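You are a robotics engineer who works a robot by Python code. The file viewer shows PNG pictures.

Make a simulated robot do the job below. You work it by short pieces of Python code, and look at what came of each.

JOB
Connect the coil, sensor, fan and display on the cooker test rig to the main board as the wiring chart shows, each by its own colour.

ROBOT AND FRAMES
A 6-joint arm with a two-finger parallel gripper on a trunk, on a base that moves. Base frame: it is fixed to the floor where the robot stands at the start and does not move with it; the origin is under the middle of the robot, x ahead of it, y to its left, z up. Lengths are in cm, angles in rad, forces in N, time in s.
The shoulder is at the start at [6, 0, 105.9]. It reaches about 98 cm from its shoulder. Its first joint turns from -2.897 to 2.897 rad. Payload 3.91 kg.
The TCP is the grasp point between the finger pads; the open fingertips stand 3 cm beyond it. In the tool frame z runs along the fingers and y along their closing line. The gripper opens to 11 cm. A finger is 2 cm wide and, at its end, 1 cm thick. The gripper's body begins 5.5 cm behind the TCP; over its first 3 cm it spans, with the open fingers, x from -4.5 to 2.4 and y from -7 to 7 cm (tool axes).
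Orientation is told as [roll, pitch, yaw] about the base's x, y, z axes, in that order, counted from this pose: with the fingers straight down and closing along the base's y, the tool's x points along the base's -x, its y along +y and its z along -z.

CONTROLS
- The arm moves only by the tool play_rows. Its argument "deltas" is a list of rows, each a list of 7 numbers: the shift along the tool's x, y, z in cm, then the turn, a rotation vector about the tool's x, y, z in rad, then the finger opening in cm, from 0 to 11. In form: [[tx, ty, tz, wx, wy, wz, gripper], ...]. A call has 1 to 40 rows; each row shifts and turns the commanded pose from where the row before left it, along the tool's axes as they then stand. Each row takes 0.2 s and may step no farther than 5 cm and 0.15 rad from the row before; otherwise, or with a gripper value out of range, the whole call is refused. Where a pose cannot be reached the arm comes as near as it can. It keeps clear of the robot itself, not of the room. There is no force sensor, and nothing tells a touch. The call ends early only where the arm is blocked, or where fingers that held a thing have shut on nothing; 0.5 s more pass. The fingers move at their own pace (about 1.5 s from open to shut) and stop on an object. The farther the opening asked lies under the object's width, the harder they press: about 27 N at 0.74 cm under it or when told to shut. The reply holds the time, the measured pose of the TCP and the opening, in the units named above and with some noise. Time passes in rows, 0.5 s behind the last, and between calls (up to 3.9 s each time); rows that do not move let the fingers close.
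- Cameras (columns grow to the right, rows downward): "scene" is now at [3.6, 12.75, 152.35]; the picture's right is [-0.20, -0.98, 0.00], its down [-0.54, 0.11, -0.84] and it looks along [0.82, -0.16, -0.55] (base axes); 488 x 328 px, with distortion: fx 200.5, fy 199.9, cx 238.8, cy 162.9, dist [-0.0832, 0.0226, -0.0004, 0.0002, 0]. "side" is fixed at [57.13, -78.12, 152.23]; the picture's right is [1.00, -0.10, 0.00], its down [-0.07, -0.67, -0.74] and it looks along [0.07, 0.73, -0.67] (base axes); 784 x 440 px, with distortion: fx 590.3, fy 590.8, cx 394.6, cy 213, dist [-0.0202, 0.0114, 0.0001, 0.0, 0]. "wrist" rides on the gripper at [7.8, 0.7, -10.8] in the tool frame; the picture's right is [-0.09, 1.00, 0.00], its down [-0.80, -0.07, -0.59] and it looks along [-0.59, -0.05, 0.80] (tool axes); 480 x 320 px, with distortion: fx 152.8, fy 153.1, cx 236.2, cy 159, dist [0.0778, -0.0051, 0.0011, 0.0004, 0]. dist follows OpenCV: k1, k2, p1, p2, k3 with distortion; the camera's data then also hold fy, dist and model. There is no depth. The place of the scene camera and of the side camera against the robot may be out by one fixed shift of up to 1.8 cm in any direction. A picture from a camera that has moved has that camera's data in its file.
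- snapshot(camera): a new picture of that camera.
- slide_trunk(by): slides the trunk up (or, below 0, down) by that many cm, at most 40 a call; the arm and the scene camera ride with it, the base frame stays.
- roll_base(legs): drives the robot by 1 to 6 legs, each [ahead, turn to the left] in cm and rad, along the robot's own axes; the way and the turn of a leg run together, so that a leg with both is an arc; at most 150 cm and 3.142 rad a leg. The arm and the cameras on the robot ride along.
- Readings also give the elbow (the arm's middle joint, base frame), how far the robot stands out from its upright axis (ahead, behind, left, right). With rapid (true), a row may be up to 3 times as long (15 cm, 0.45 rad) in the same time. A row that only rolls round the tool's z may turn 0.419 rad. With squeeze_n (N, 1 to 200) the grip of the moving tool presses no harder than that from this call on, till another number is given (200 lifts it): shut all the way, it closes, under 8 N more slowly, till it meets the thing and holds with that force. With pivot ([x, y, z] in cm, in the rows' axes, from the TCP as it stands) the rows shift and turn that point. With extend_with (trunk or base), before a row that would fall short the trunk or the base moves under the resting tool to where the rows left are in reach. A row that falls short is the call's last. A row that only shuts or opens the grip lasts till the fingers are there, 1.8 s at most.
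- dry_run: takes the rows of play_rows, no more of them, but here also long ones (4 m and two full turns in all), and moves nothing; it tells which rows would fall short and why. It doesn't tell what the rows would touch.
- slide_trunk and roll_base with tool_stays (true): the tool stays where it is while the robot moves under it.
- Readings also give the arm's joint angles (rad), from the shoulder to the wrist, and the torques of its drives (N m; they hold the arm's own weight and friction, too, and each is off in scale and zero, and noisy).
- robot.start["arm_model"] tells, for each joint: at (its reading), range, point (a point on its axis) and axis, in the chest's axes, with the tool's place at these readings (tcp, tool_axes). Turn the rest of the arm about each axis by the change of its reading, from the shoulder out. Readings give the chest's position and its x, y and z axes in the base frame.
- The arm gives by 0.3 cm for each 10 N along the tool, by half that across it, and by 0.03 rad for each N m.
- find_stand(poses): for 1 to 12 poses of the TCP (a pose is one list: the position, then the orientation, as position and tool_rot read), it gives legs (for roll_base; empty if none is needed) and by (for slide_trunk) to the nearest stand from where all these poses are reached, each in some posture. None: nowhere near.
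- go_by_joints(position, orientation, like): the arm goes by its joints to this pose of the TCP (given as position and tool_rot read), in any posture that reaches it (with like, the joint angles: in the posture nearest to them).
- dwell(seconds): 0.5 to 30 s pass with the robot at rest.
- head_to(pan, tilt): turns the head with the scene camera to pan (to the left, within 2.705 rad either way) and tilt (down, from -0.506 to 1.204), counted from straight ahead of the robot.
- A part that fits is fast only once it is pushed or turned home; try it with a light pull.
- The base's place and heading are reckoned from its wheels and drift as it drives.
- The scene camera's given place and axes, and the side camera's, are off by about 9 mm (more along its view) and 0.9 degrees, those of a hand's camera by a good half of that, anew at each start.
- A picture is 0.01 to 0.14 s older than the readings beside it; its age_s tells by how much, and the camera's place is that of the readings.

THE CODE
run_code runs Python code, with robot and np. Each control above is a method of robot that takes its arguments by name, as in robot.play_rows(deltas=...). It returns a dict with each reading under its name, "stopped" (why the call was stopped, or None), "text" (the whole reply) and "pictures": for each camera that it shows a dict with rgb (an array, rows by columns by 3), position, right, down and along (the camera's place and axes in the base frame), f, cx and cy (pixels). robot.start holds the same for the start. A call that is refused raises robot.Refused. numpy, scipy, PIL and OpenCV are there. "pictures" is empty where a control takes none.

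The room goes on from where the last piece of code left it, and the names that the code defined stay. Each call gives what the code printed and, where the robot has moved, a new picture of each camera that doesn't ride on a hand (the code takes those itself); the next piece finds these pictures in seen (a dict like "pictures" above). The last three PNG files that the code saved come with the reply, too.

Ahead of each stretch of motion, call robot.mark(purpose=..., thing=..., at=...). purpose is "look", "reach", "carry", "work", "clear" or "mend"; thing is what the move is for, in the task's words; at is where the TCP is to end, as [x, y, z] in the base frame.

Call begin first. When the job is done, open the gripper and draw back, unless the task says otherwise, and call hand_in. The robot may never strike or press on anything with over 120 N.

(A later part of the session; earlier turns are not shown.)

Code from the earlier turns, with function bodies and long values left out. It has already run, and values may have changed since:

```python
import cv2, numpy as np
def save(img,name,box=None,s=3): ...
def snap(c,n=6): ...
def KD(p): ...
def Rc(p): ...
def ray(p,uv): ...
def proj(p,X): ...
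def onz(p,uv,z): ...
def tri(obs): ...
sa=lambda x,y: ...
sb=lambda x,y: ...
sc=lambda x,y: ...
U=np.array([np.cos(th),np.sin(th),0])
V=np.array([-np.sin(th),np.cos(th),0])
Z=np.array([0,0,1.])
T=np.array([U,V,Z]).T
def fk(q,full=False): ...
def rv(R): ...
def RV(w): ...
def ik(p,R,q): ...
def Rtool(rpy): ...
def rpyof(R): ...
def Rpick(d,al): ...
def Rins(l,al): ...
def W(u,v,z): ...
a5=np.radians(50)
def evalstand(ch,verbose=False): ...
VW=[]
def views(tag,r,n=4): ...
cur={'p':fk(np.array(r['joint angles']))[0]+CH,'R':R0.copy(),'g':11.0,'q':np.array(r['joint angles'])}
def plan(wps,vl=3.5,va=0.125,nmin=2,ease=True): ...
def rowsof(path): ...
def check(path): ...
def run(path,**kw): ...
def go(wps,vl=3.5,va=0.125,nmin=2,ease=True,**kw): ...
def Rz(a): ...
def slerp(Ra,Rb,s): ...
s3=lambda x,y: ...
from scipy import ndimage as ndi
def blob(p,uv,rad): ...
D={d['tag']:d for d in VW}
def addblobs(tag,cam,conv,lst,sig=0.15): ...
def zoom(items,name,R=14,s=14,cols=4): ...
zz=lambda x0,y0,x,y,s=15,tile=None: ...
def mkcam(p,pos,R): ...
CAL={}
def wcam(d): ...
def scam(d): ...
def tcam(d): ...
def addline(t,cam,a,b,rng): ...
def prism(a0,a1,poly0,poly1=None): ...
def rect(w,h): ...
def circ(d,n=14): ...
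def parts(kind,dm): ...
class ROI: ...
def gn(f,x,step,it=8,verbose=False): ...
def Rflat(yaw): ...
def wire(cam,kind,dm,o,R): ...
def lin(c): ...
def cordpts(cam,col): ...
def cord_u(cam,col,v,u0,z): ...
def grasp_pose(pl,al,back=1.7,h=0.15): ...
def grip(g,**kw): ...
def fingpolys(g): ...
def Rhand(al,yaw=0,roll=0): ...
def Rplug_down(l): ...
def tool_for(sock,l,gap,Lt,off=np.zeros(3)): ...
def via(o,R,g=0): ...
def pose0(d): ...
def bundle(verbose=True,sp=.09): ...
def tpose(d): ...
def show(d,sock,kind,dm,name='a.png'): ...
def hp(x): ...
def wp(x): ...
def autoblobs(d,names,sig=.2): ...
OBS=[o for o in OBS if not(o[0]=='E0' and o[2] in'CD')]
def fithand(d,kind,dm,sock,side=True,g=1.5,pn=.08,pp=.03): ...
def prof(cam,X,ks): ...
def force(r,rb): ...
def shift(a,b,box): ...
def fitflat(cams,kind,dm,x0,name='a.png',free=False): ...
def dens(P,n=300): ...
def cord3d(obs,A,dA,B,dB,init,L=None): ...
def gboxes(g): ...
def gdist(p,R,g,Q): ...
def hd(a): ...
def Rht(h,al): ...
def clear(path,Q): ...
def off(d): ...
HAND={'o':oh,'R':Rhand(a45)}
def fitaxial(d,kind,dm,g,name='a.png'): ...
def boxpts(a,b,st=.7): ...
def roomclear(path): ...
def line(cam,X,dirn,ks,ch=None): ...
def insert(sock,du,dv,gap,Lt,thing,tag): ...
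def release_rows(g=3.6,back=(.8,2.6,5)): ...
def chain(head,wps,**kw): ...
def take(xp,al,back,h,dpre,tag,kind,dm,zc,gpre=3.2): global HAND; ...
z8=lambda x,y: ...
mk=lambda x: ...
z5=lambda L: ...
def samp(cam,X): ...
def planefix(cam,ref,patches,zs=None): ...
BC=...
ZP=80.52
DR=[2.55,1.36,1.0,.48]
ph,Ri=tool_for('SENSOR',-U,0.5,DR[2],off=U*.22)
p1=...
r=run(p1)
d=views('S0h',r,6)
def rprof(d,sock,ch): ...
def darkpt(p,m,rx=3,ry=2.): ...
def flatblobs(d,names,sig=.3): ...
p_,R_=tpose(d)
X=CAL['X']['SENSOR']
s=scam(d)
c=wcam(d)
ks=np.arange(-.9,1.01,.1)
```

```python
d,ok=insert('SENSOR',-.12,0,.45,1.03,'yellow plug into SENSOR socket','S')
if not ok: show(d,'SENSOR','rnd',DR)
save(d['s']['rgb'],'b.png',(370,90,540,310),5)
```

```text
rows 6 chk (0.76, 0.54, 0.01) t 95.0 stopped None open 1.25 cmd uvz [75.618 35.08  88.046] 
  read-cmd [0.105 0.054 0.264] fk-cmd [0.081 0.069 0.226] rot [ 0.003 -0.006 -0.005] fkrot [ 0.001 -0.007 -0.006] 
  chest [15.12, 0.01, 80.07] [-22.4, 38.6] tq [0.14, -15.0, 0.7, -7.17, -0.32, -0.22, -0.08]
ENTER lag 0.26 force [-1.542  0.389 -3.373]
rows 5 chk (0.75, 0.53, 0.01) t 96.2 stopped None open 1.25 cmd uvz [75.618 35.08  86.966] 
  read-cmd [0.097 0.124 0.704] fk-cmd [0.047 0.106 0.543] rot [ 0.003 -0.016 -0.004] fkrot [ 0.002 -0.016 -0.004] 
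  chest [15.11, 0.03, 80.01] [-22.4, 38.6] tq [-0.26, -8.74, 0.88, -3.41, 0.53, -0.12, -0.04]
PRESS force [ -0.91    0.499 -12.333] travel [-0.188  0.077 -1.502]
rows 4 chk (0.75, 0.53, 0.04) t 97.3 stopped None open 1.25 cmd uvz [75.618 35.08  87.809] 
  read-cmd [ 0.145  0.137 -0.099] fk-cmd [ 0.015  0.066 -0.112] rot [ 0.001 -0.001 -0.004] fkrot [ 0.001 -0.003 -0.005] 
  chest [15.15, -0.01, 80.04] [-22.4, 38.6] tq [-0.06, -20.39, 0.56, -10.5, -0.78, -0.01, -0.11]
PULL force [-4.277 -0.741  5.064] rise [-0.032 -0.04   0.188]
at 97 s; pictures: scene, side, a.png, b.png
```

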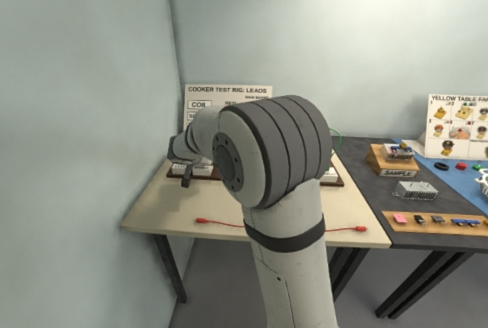

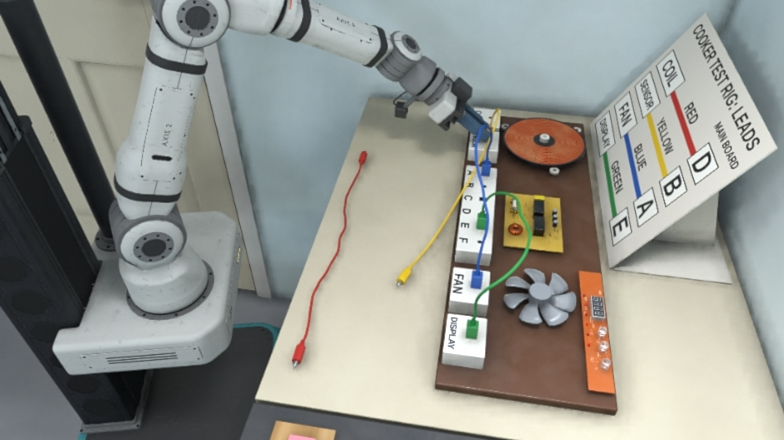

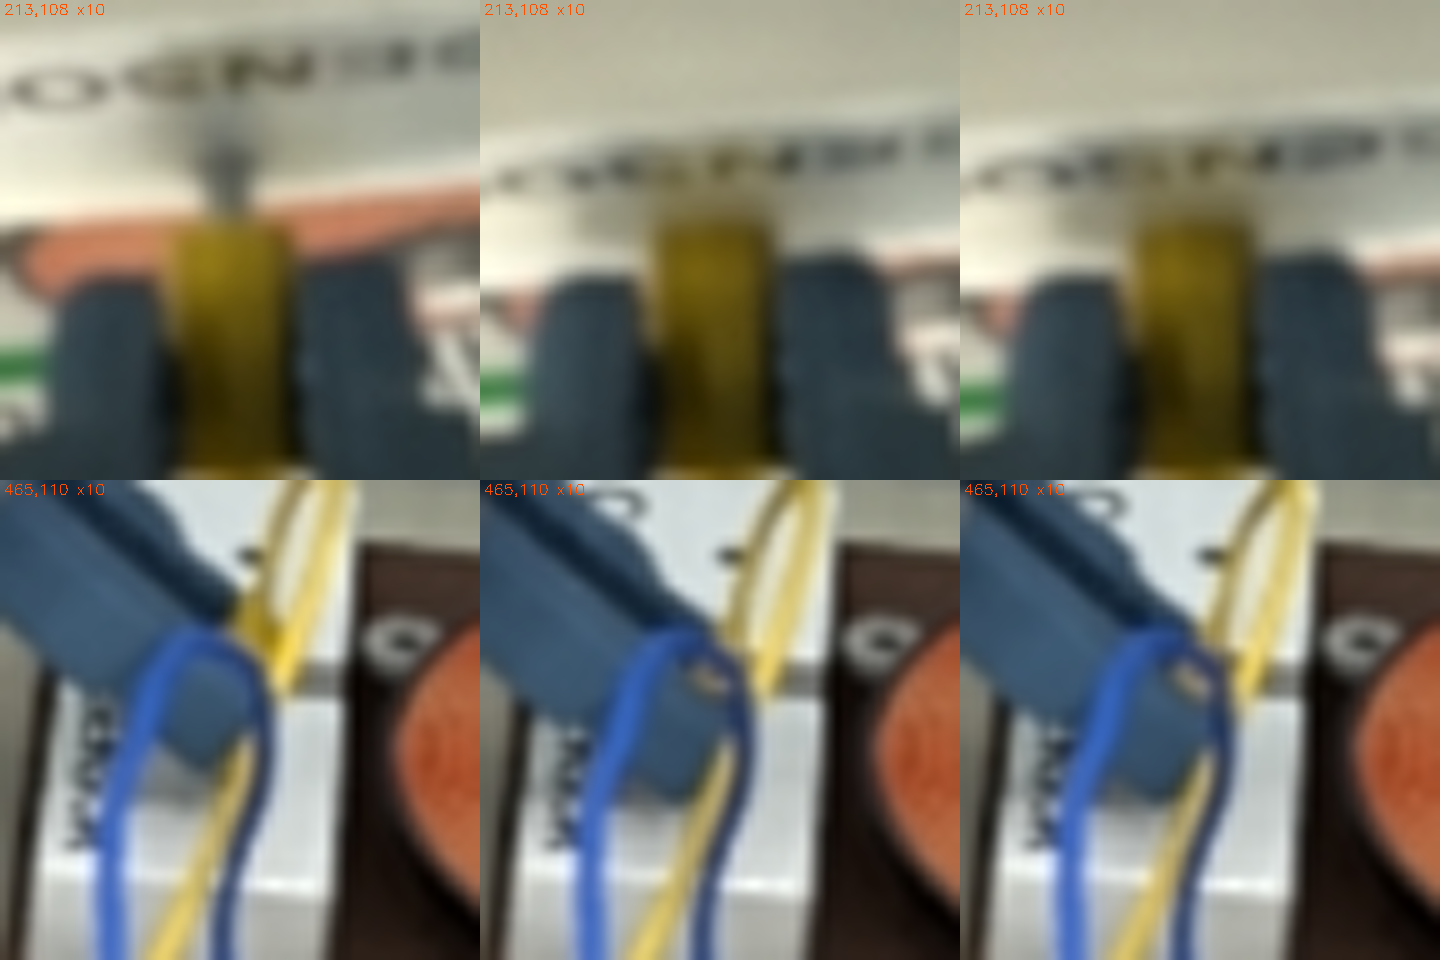

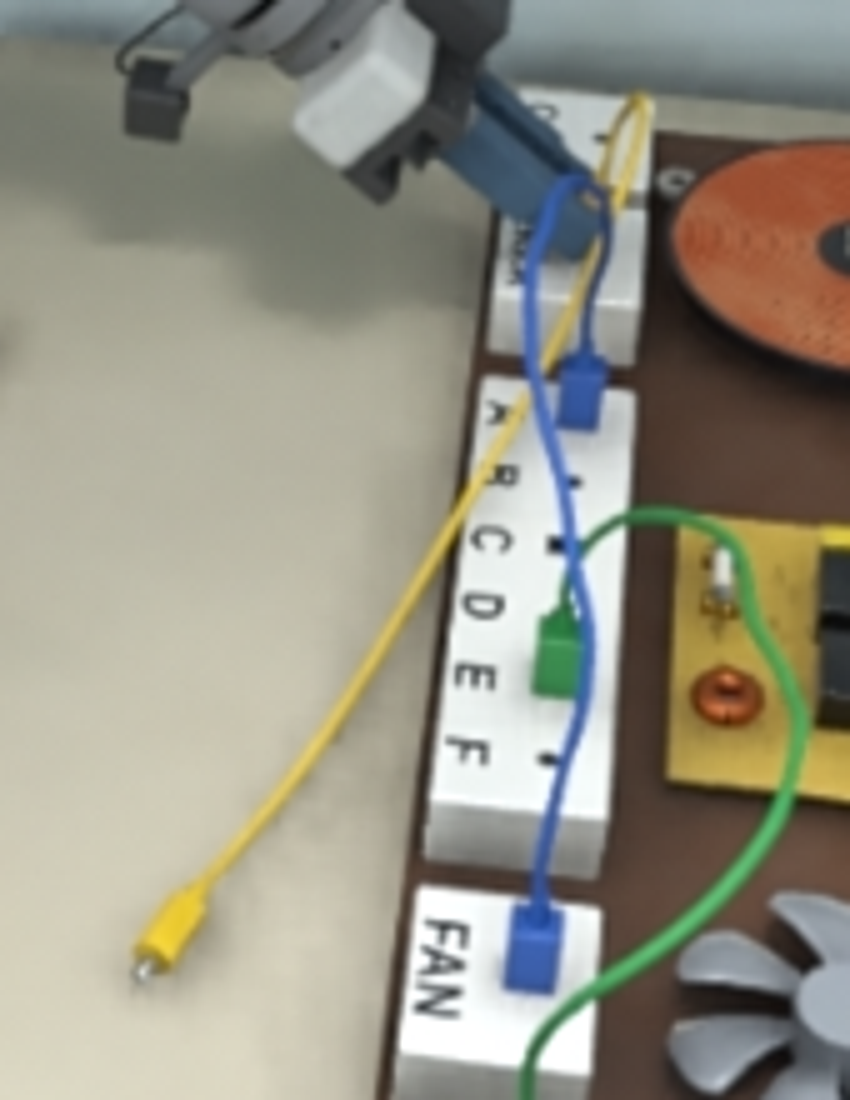

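```python
dp=D['Spull'];flatblobs(dp,['COIL','B'])
p_,R_=tpose(dp);print('front',(p_+R_@HAND['o']-CAL['X']['SENSOR'])@T,'slip',shift(D['S0h']['w'],dp['w'],(232,138,243,160)),'press->pull',shift(D['Spress']['w'],dp['w'],(290,100,380,135)))
s=scam(dp)
a=onz(s,zz(370,90,153,955,5),ZP)@T;b=onz(s,zz(370,90,192,903,5),ZP)@T;x0=[a[0],a[1],np.arctan2(-(a-b)[0],(a-b)[1])]
xy=fitflat([s],'rnd',DR,x0);print('heading',np.degrees(xy[2])+90)
dy=Rz(xy[2])@V;save(dp['w']['rgb'],'b.png',(0,0,480,320),3)
YC=cord3d([(s,[zz(370,90,x,y,5) for x,y in[(605,170),(620,120),(643,98),(635,165),(590,275),(520,410),(450,530),(380,660),(300,775),(200,890)]],False),(wcam(D['S0h']),[s3(*p) for p in[(5,343),(100,375),(200,425)]],False)],CAL['X']['SENSOR']+Z*2.55,Z,W(xy[0],xy[1],80.5)-dy*2.55,-dy,[(78.5,33,91.5),(78,28,92),(75,20,87),(72,13,82),(69,6,80.3)],L=44)
print((YC@T)[::6].round(1))
for al in (45,50,55):
    pg,Rg=grasp_pose(xy,np.radians(al),1.9,.13);print(al,'blue',gdist(pg,Rg,3,BC).round(1),'yel',gdist(pg,Rg,3,YC).round(1),roomclear([(pg,Rg,3)]),'E',gdist(pg,Rg,3,np.array([CAL['X']['E']+Z*k for k in(1,2,3,4,6)])).min())
```

```text
COIL [315.291 122.847] [0.6 1.2]
B [ 97.658 140.366] [0.55 1.25]
view offset [-0.005 -0.037 -0.108] row [78.028  0.003 84.581 43.067 35.096]
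front [ 0.129  0.011 -0.021] slip (array([-0.17 ,  0.323]), 0.968) press->pull (array([0.081, 0.152]), 0.99)
flat fit [66.332 -0.169  2.821] 1.72 [0.011 0.015 0.008]
heading 251.64748354659224
cost 7.101086260987036 len 44.5192427441015
[[78.  35.1 87.1]
 [78.4 34.  91.6]
 [79.1 30.4 93.6]
 [78.4 26.2 92.1]
 [76.9 23.1 89.1]
 [75.2 20.3 85.9]
 [73.5 16.8 83.8]
 [71.9 13.5 81.2]
 [69.9  9.8 79.6]
 [68.2  5.7 79.7]]
45 blue [13.9 10.1 13.7  9.1  6.7 12.6  4.2  0.   8.2  7. ] yel [ 1.5  1.5  2.4  2.4  5.6  3.9  5.9  5.7 12.8 13.8] {'table': np.float64(3.9), 'wall': np.float64(29.7), 'rig': np.float64(0.4), 'fing': [2.4]} E 1.9873662771167755
50 blue [13.8 10.  13.6  9.   6.3 12.1  3.7  0.   8.6  7.3] yel [ 1.5  1.5  2.5  2.5  6.2  4.7  7.1  7.4 13.6 13.9] {'table': np.float64(4.7), 'wall': np.float64(31.2), 'rig': np.float64(1.0), 'fing': [2.7]} E 2.6421805943801773
55 blue [13.8 10.  13.6  8.9  6.  11.4  3.8  0.   8.9  7.8] yel [ 1.5  1.5  2.5  2.6  6.7  5.6  8.3  9.1 13.7 13.9] {'table': np.float64(5.4), 'wall': np.float64(32.8), 'rig': np.float64(1.5), 'fing': [2.9]} E 3.258043253098015
at 97 s; pictures: a.png, b.png
```

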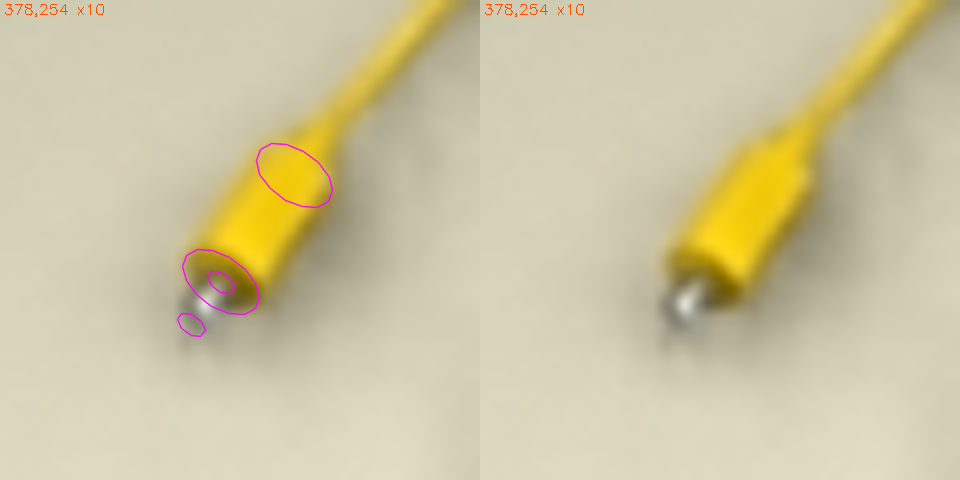

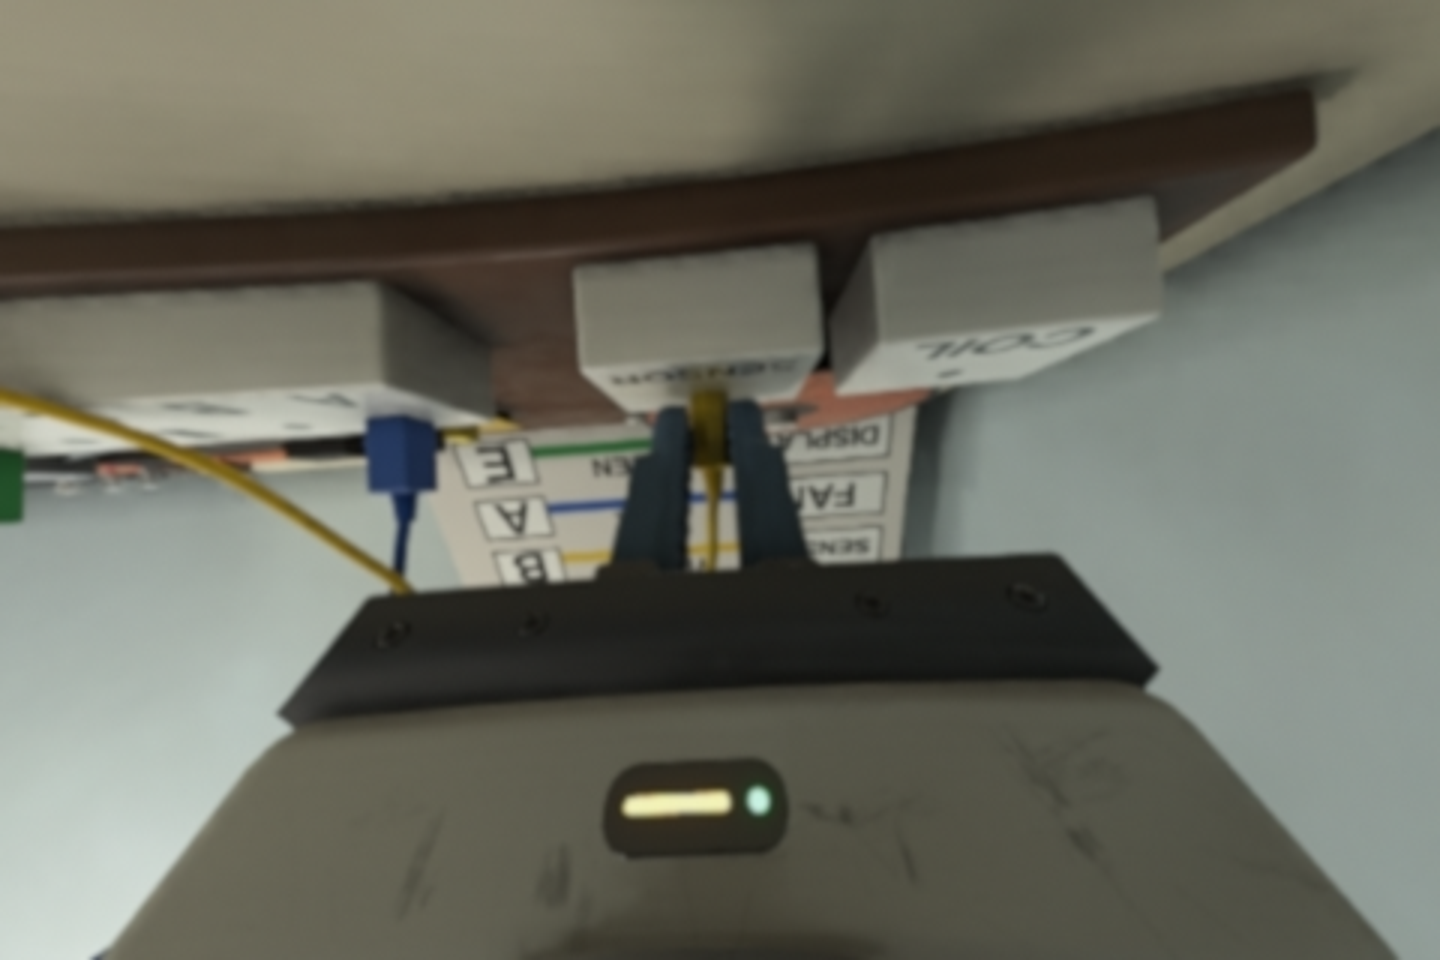

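```python
pg,Rg=grasp_pose(xy,a5,1.88,.13);pre=pg+Z*3.2-Rg[:,2]*.5-U*.4
head=release_rows(g=2.9,back=(.8,2.4,4.4))
tail=chain(head,[(W(65,25,92.5),Rht(200,112),2.9),(W(63,9,90.5),Rht(238,62),2.9),(pre,Rg,2.9)],va=.145,vl=4)
print(len(tail),check(head+tail),roomclear(head+tail),clear(tail,BC),clear(tail,YC))
assert clear(tail,YC).min()>1.5
robot.mark(purpose='clear',thing='yellow plug in SENSOR socket',at=list(head[-1][0]))
r=run(head);views('Srel',r)
robot.mark(purpose='reach',thing='yellow lead, free plug',at=list(pg))
r=run(tail);d=views('yR0',r);D.update({d['tag']:d for d in VW})
x=fitflat([wcam(d),scam(D['Srel'])],'rnd',DR,xy,free=True)
save(d['w']['rgb'],'b.png',(0,0,480,220),3);save(D['Srel']['w']['rgb'],'c.png',(80,70,380,190),5)
```

```text
16 (0.43, 0.53, 0.37) {'table': np.float64(6.0), 'wall': np.float64(14.2), 'rig': np.float64(4.6), 'fing': [0.5, 0.5, 0.5, 0.9, 1.9, 3.2, 3.5, 4.8, 6.4, 7.5, 8.3, 8.6, 8.9, 9.2, 9.4, 9.6, 9.7, 9.7, 9.4, 7.3, 5.1, 4.2]} [8.4 7.9 8.2 9.2 9.4 8.5 7.8 7.1 6.2 5.4 4.6 4.1 2.5 0.7 0.  0. ] [3.9 5.8 7.8 8.5 8.9 9.  9.1 9.2 9.4 9.7 9.9 9.6 8.2 5.7 3.8 3.3]
rows 6 chk (0.71, 0.53, 0.04) t 99.3 stopped None open 2.86 cmd uvz [72.247 35.069 90.437] 
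  read-cmd [0.051 0.04  0.003] fk-cmd [ 0.003  0.179 -0.03 ] rot [ 0.001  0.002 -0.007] fkrot [ 0.001  0.001 -0.003] 
  chest [15.1, -0.01, 80.05] [-22.4, 38.6] tq [0.31, -15.21, 0.29, -9.48, -0.53, 0.0, -0.17]
rows 16 chk (0.43, 0.56, 0.37) t 103.1 stopped None open 2.86 cmd uvz [66.991  3.024 86.504] 
  read-cmd [-0.071  0.051  0.096] fk-cmd [-0.056  0.01   0.014] rot [ 0.005  0.003 -0.004] fkrot [ 0.004  0.003 -0.006] 
  chest [15.11, -0.01, 80.05] [-22.4, 38.6] tq [-0.17, -17.76, 0.47, -8.19, -0.75, 0.33, -0.05]
flat fit [66.34  -0.083  2.824 -0.099 -0.028  0.031] 1.78 [0.009 0.007 0.005 0.017 0.027 0.01 ]
at 103 s; pictures: scene, side, a.png, b.png, c.png
```

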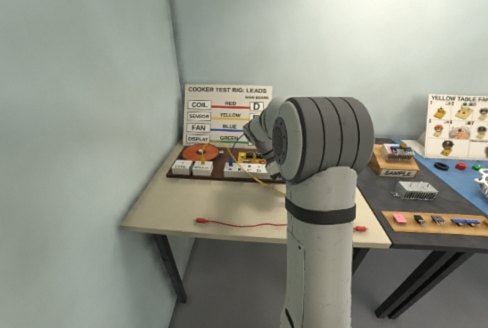

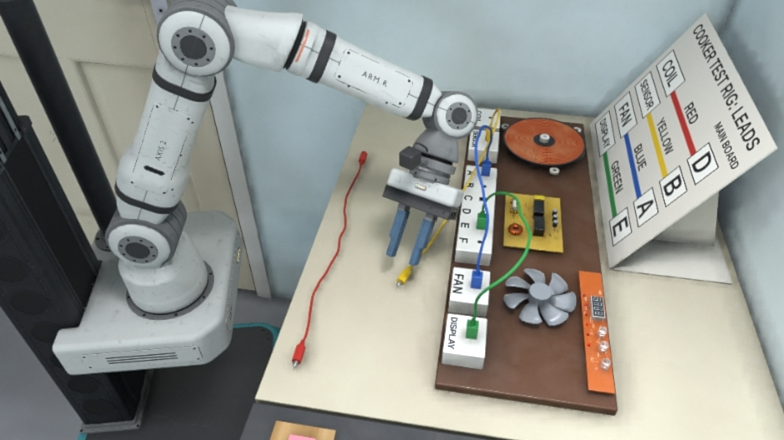

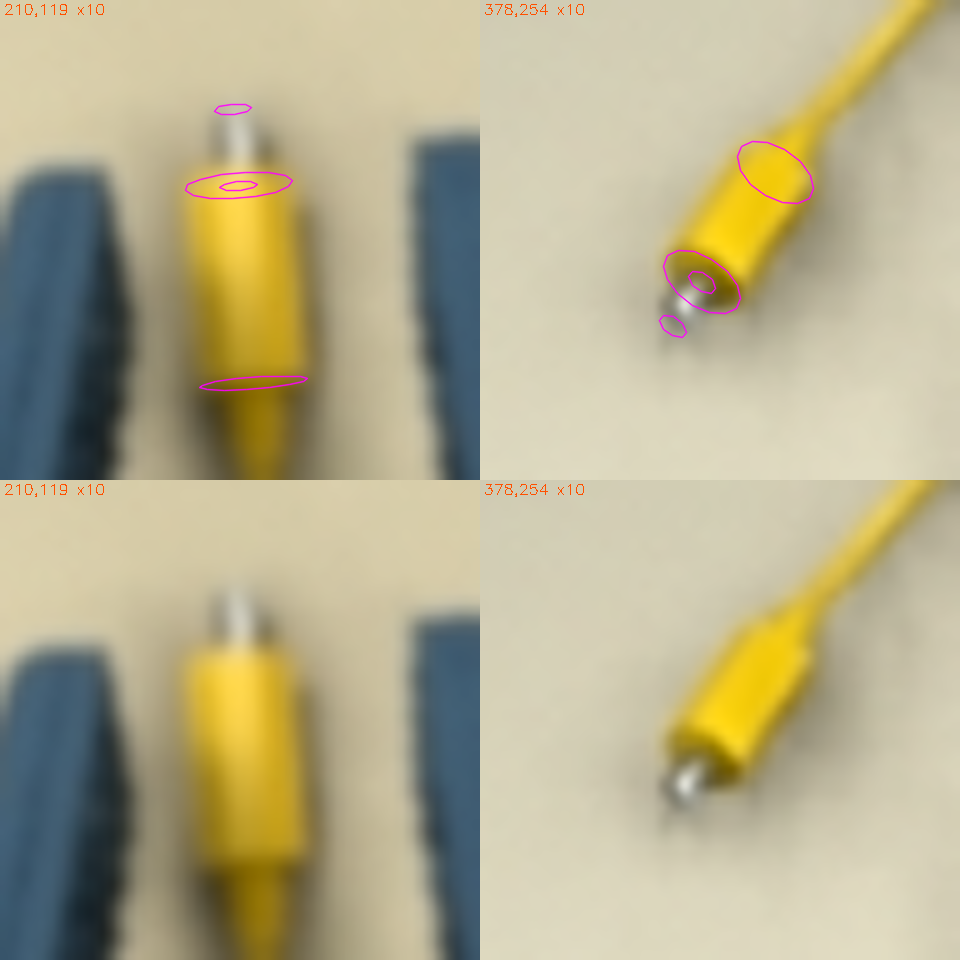

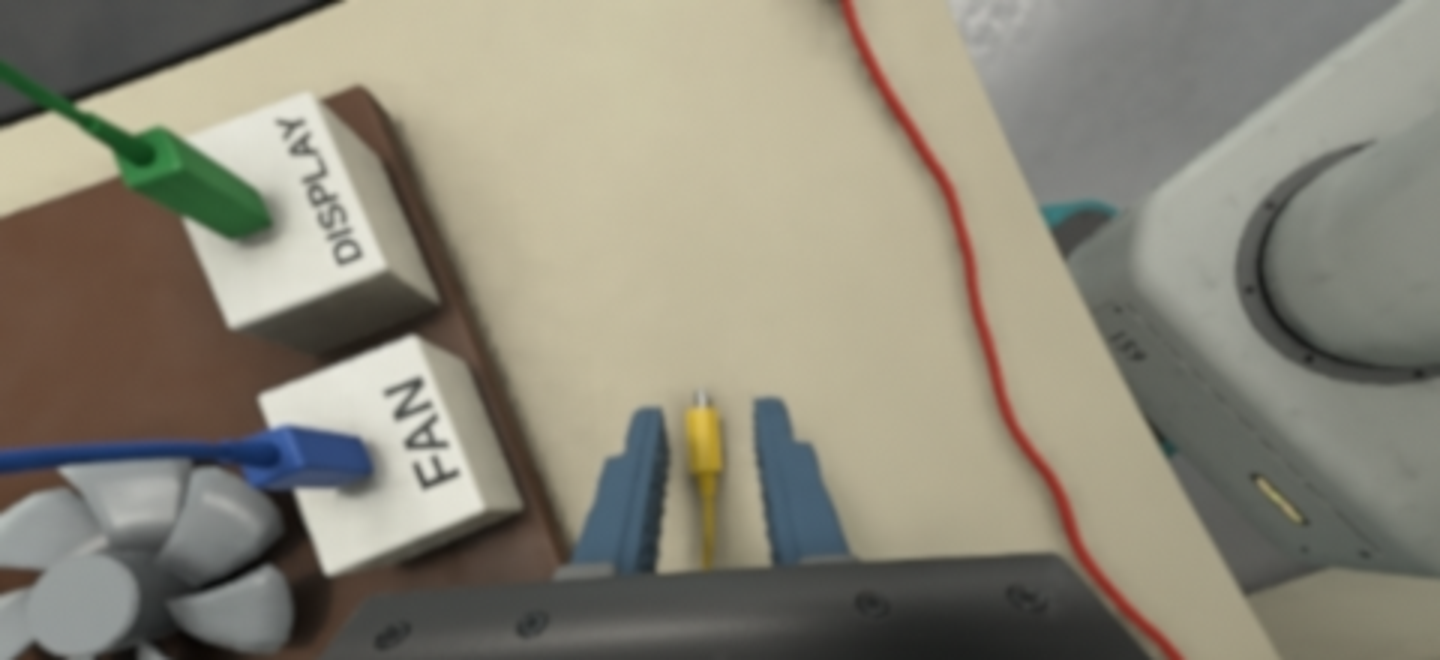

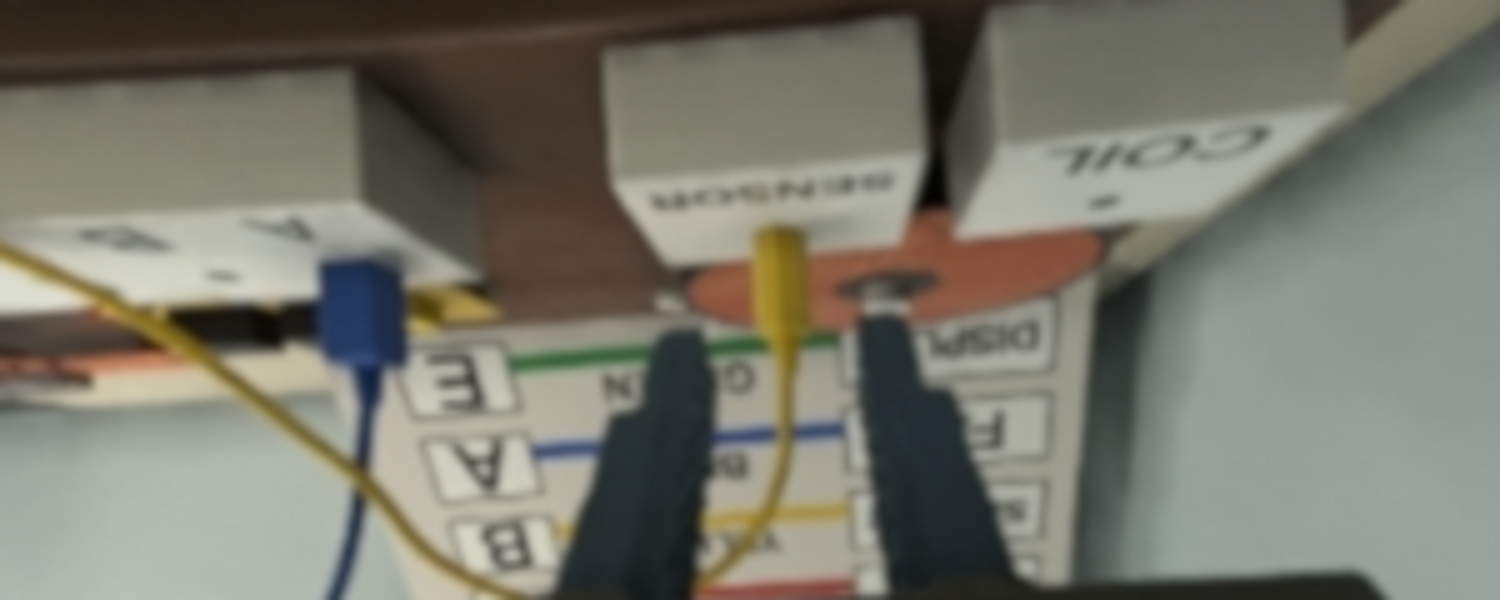

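```python
xy=x.copy();d=take(xy,a5,1.88,.12,d,'yR1','rnd',DR,80.5,gpre=2.7)
ph,Ri=tool_for('B',-U,0.5,DR[2],off=U*.13);Ra=cur['R']
p1=plan([via(W(65.8,2.5,84.5),slerp(Ra,Ri,.14)),via(W(66,11,88.5),slerp(Ra,Ri,.68)),via(W(70,19,88.3),slerp(Ra,Ri,.97)),via(W(76.8,20.85,87.2),Ri),(ph,Ri,0)],va=.145,vl=2.8)
AP=np.vstack([boxpts(CAL['X'][n]@T-[.75,.67,0],CAL['X'][n]@T+[.75,.67,2.6],.4) for n in('A','E','SENSOR')])
print(len(p1),check(p1),roomclear(p1),clear(p1,BC),clear(p1,AP))
```

```text
rows 5 chk (0.53, 1.42, 0.02) t 105.0 stopped None open 1.3 cmd uvz [67.326  2.791 82.911] 
  read-cmd [0.036 0.218 0.009] fk-cmd [-0.023  0.113 -0.026] rot [0.002 0.002 0.002] fkrot [0.002 0.004 0.001] 
  chest [15.11, -0.01, 80.05] [-22.4, 38.6] tq [0.15, -17.27, 0.74, -7.77, -0.63, 0.52, -0.14]
oh [ 0.913 -0.014  3.851] corner z 0.0744140296558129
axial [ 0.013 -0.102 -0.001] 2.53469446983606
18 (0.41, 0.32, 0.43) {'table': np.float64(5.9), 'wall': np.float64(28.5), 'rig': np.float64(2.3), 'fing': [4.4, 5.1, 6.1, 6.6, 7.0, 7.4, 7.8, 8.2, 8.5, 8.6, 8.4, 8.1, 7.6, 6.3, 4.5, 3.5, 2.8, 2.0]} [ 0.   0.   0.2  2.   4.   5.3  6.4  7.4  8.3  8.9  9.5  9.9 10.1  8.3  5.6  3.2  2.3  2.1] [ 3.3  4.9  6.8  8.6 10.1 10.2 10.2 10.2 10.2 10.2 10.   9.9 10.   8.1  5.6  3.3  1.9  1.8]
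at 105 s; pictures: scene, side, a.png
```

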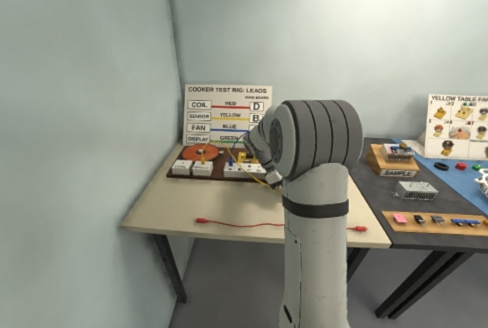

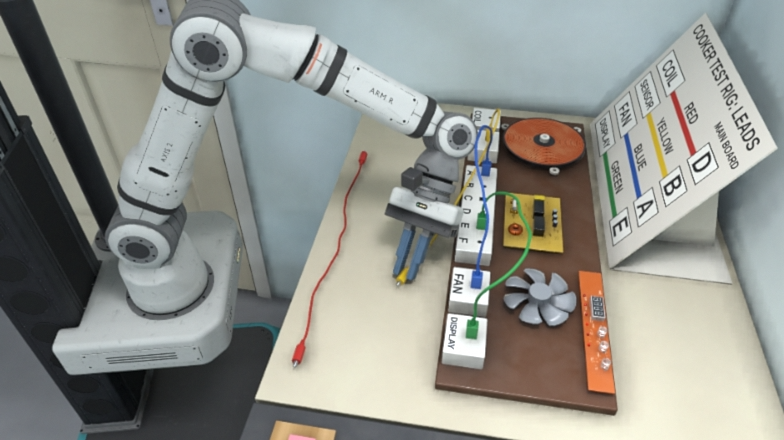

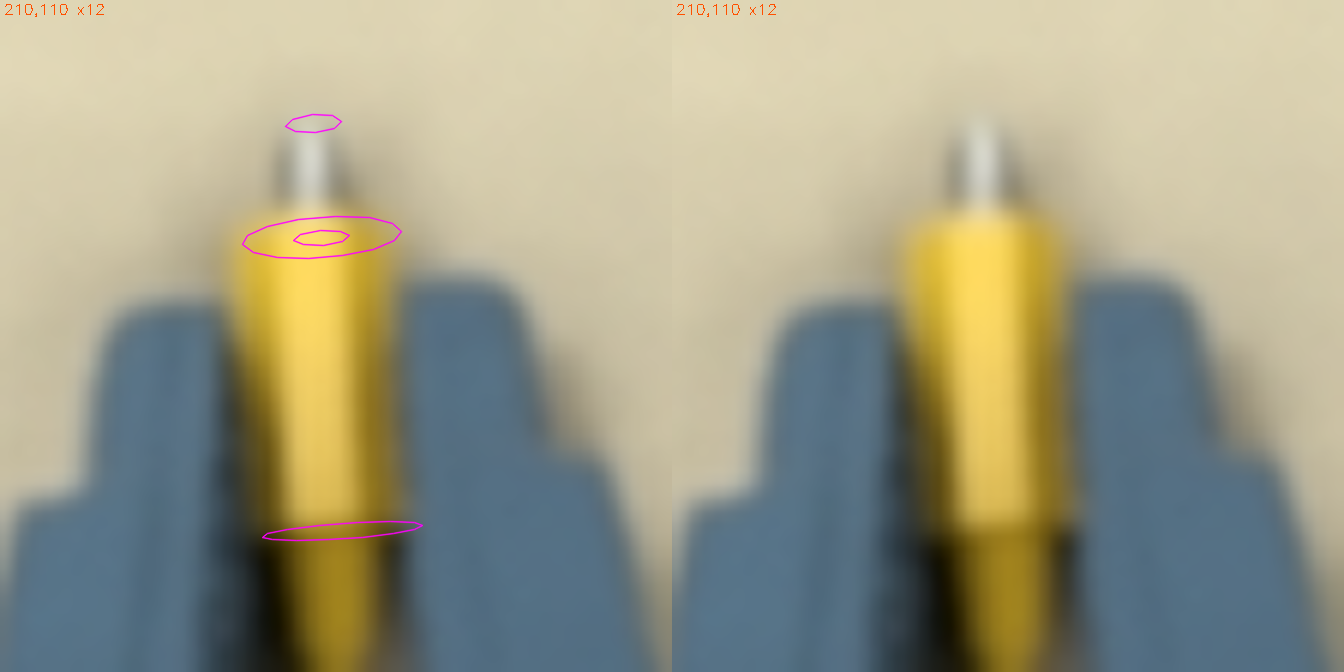

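```python
p1=plan([via(W(65.8,2.5,84.5),slerp(Ra,Ri,.14)),via(W(66,11,88.5),slerp(Ra,Ri,.62)),via(W(70.5,19,88.3),slerp(Ra,Ri,.88)),via(W(76.8,20.85,87.2),slerp(Ra,Ri,.995)),(ph,Ri,0)],va=.14,vl=2.6)
print(len(p1),check(p1),clear(p1,AP).min())
robot.mark(purpose='carry',thing='yellow lead to main board socket B',at=list(ph))
r=run(p1);d=views('B0',r,6);D[d['tag']]=d
flatblobs(d,['B','D','F'])
p_,R_=tpose(d);X=CAL['X']['B'];print('model front',(p_+R_@HAND['o']-X)@T)
show(d,'B','rnd',DR);save(d['w']['rgb'],'b.png',(0,0,480,320),3)
def rprof(d,sock,ch):
    X=CAL['X'][sock];s=scam(d);c=wcam(d);ks=np.arange(-1,1.11,.1);g=[0,1,0]
    print('k | side u: hole0, z0, z.7, z1.5, z3.9, z4.7 | wrist v: hole, pin.7, pin1.0, body1.7 | wrist z+.5')
    print(np.c_[(ks,line(CAL['side'],X,U,ks,g))+tuple(line(s,X+Z*z,U,ks,c_) for z,c_ in((0,g),(.7,g),(1.5,ch),(3.9,ch),(4.7,ch)))+tuple(line(c,X+Z*z,V,ks,c_) for z,c_ in((0,g),(.7,g),(1.,g),(1.7,ch)))+(line(c,X+Z*.5,Z,ks,g),line(c,X+Z*.5,Z,ks,ch))].round(1))
rprof(d,'B',[1,0,-1])
```

```text
17 (0.52, 0.32, 0.29) 1.8
rows 17 chk (0.52, 0.32, 0.29) t 108.9 stopped None open 1.3 cmd uvz [75.778 20.857 89.269] 
  read-cmd [0.091 0.175 0.131] fk-cmd [0.061 0.028 0.108] rot [-0.002  0.001  0.002] fkrot [-0.001  0.001  0.002] 
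  chest [15.1, -0.01, 80.05] [-22.4, 38.6] tq [-0.03, -13.82, 0.23, -8.98, -0.48, -0.14, -0.06]
B [233.66  113.848] [0.45 1.  ]
D [166.648 119.   ] [0.5 1.1]
F [ 97.575 123.298] [0.85 1.15]
view offset [-0.034 -0.027 -0.085] row [78.029  0.003 84.593 43.07  35.1  ]
model front [0.128 0.027 1.487]
k | side u: hole0, z0, z.7, z1.5, z3.9, z4.7 | wrist v: hole, pin.7, pin1.0, body1.7 | wrist z+.5
[[  -1.   236.2  153.5  147.9 -105.2  -52.7  -31.5  184.4  121.9   24.6    8.4  129.5   10.8]
 [  -0.9  236.3  153.4  136.  -116.3  -45.5  -28.1  184.2  120.5   44.2   16.2  131.6   12.1]
 [  -0.8  236.4  151.8  117.1 -118.5  -38.4  -24.2  183.2  122.4   67.    29.9  132.7   12.3]
 [  -0.7  236.5  144.3  111.4 -111.8  -29.2  -18.3  180.7  127.    82.    48.8  124.7   12.5]
 [  -0.6  234.8  128.4  115.9  -98.1  -17.2   -8.7  176.8  130.1   89.8   70.2  101.5   12. ]
 [  -0.5  222.3  117.4  117.8  -80.3   -2.     5.7  167.3  127.9   93.2   87.6   90.1   12.1]
 [  -0.4  193.3  118.1  115.2  -61.2   15.6   25.   148.4  126.4   96.3   96.6  119.7   12.7]
 [  -0.3  152.5  118.5  108.9  -42.3   34.9   48.9  123.   129.   101.7   97.6  159.8   13.7]
 [  -0.2  109.5  108.3  103.   -24.1   55.1   75.1  103.7  133.3  113.3   94.9  181.3   15.2]
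 [  -0.1   76.6   82.3  102.5   -6.1   75.4   98.8   93.7  134.9  122.7   92.7  181.8   17. ]
 [  -0.    61.9   55.7  112.5   12.1   94.5  115.6   90.1  127.3  118.6   91.7  166.1   17.9]
 [   0.1   71.2   50.9  129.5   30.6  110.9  122.1   90.6  117.2  108.3   90.3  143.4   17.9]
 [   0.2  102.9   70.2  145.3   47.5  123.1  117.3   97.3  115.9  101.8   85.8  127.3   16.7]
 [   0.3  149.2  106.9  158.9   60.2  128.8  102.5  113.2  119.1   96.3   78.3  122.1   14.5]
 [   0.4  194.4  145.6  170.6   65.9  125.8   83.5  128.3  121.8   98.8   68.3  120.8   12.6]
 [   0.5  226.1  174.9  179.8   63.   112.7   66.5  136.2  126.4  109.8   58.3  118.6   12.3]
 [   0.6  239.   190.7  185.9   52.5   90.7   57.2  138.1  131.5  121.6   47.7  116.2   14.8]
 [   0.7  239.2  196.7  188.4   37.4   64.2   56.2  137.8  137.2  130.3   38.6  113.9   23.3]
 [   0.8  238.   200.1  189.1   22.3   38.7   61.   136.9  139.9  134.2   32.8  109.5   40.1]
 [   0.9  237.5  203.2  190.7   10.2   19.4   67.9  136.7  140.2  135.    29.1  103.6   61.4]
 [   1.   237.2  206.2  193.3    2.7    7.4   74.   135.9  136.6  130.    26.6  100.    79.3]
 [   1.1  237.2  208.4  196.3   -1.3    1.5   78.6  134.9  121.4  110.4   24.9   98.3   88.7]]
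at 109 s; pictures: scene, side, a.png, b.png
```

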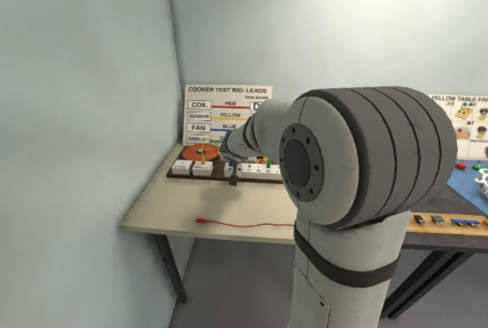

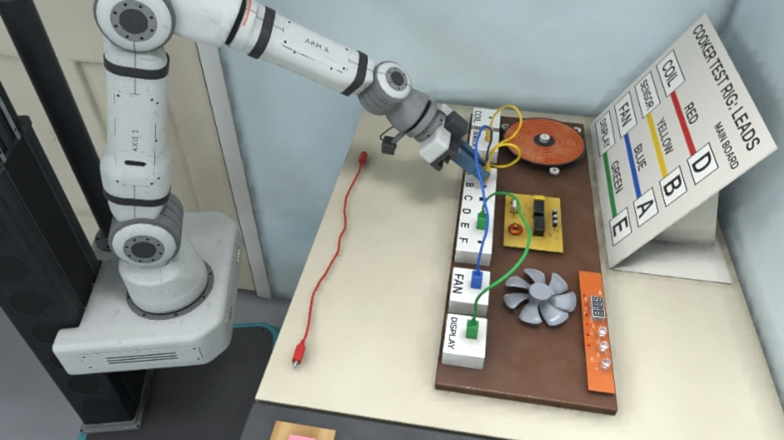

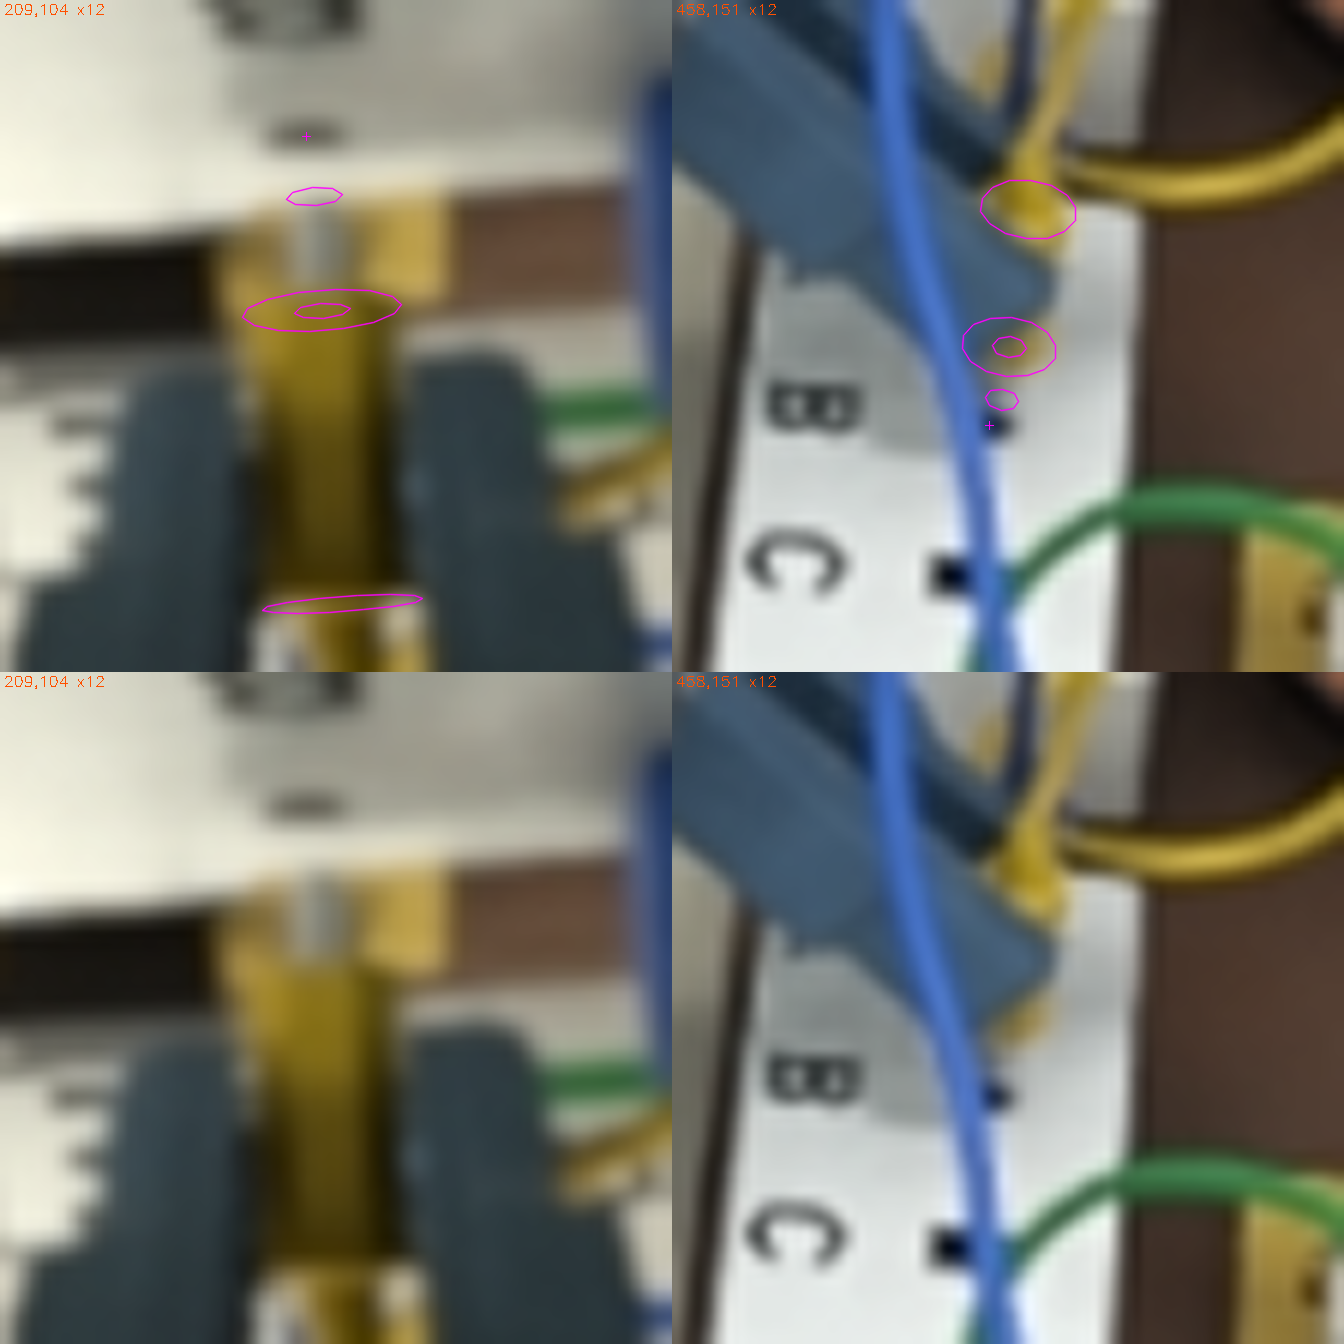

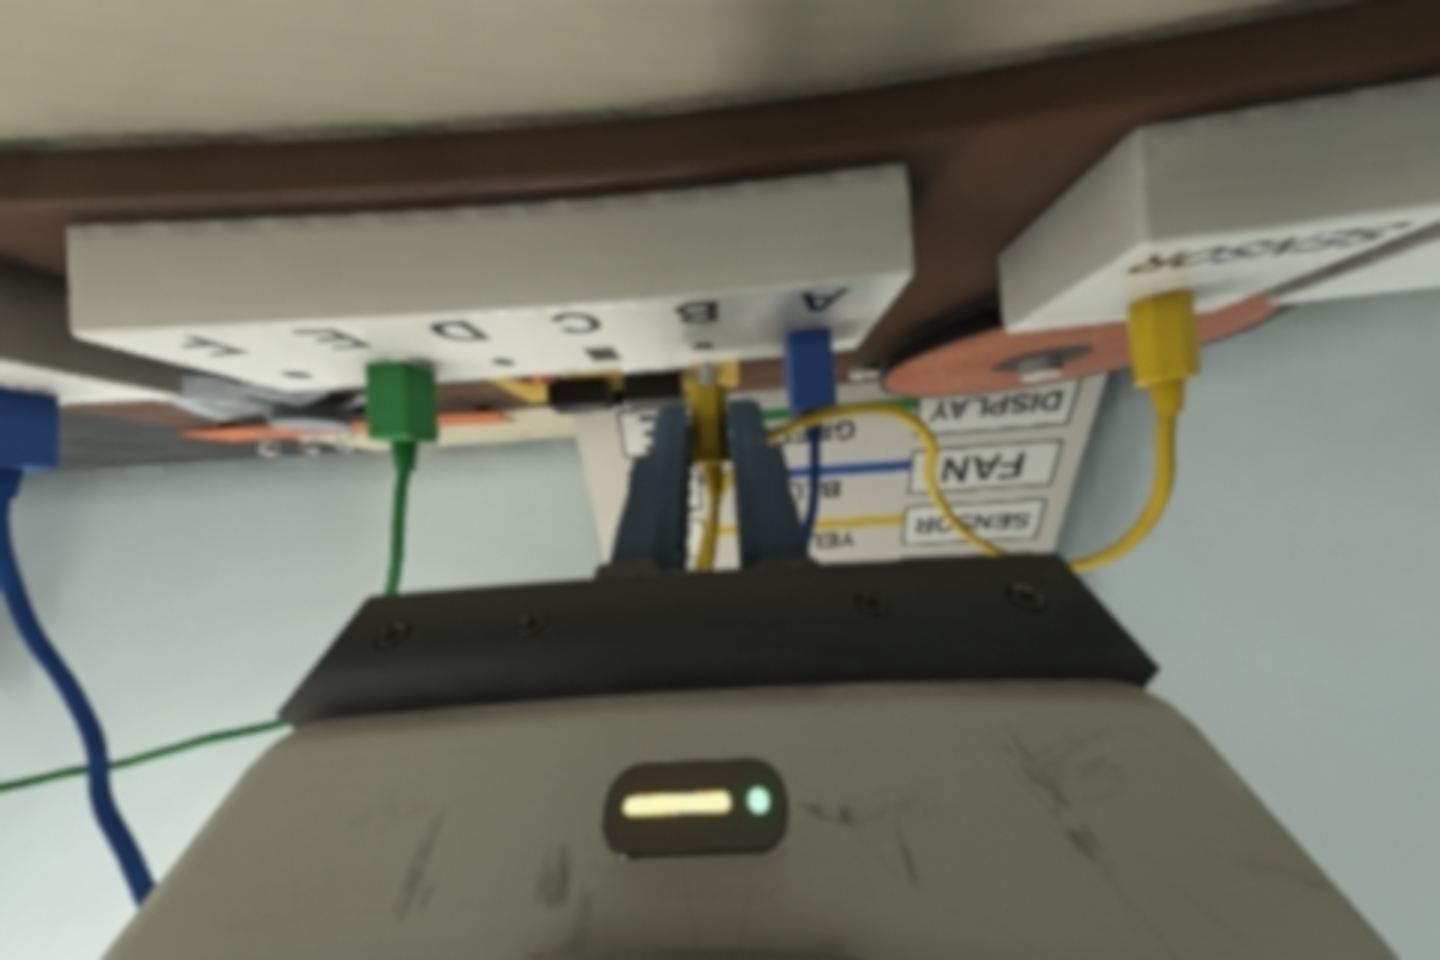

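```python
save(d['s']['rgb'],'a.png',(450,95,540,200),12);save(d['w']['rgb'],'b.png',(215,95,405,200),8)
```

```text
at 109 s; pictures: a.png, b.png
```

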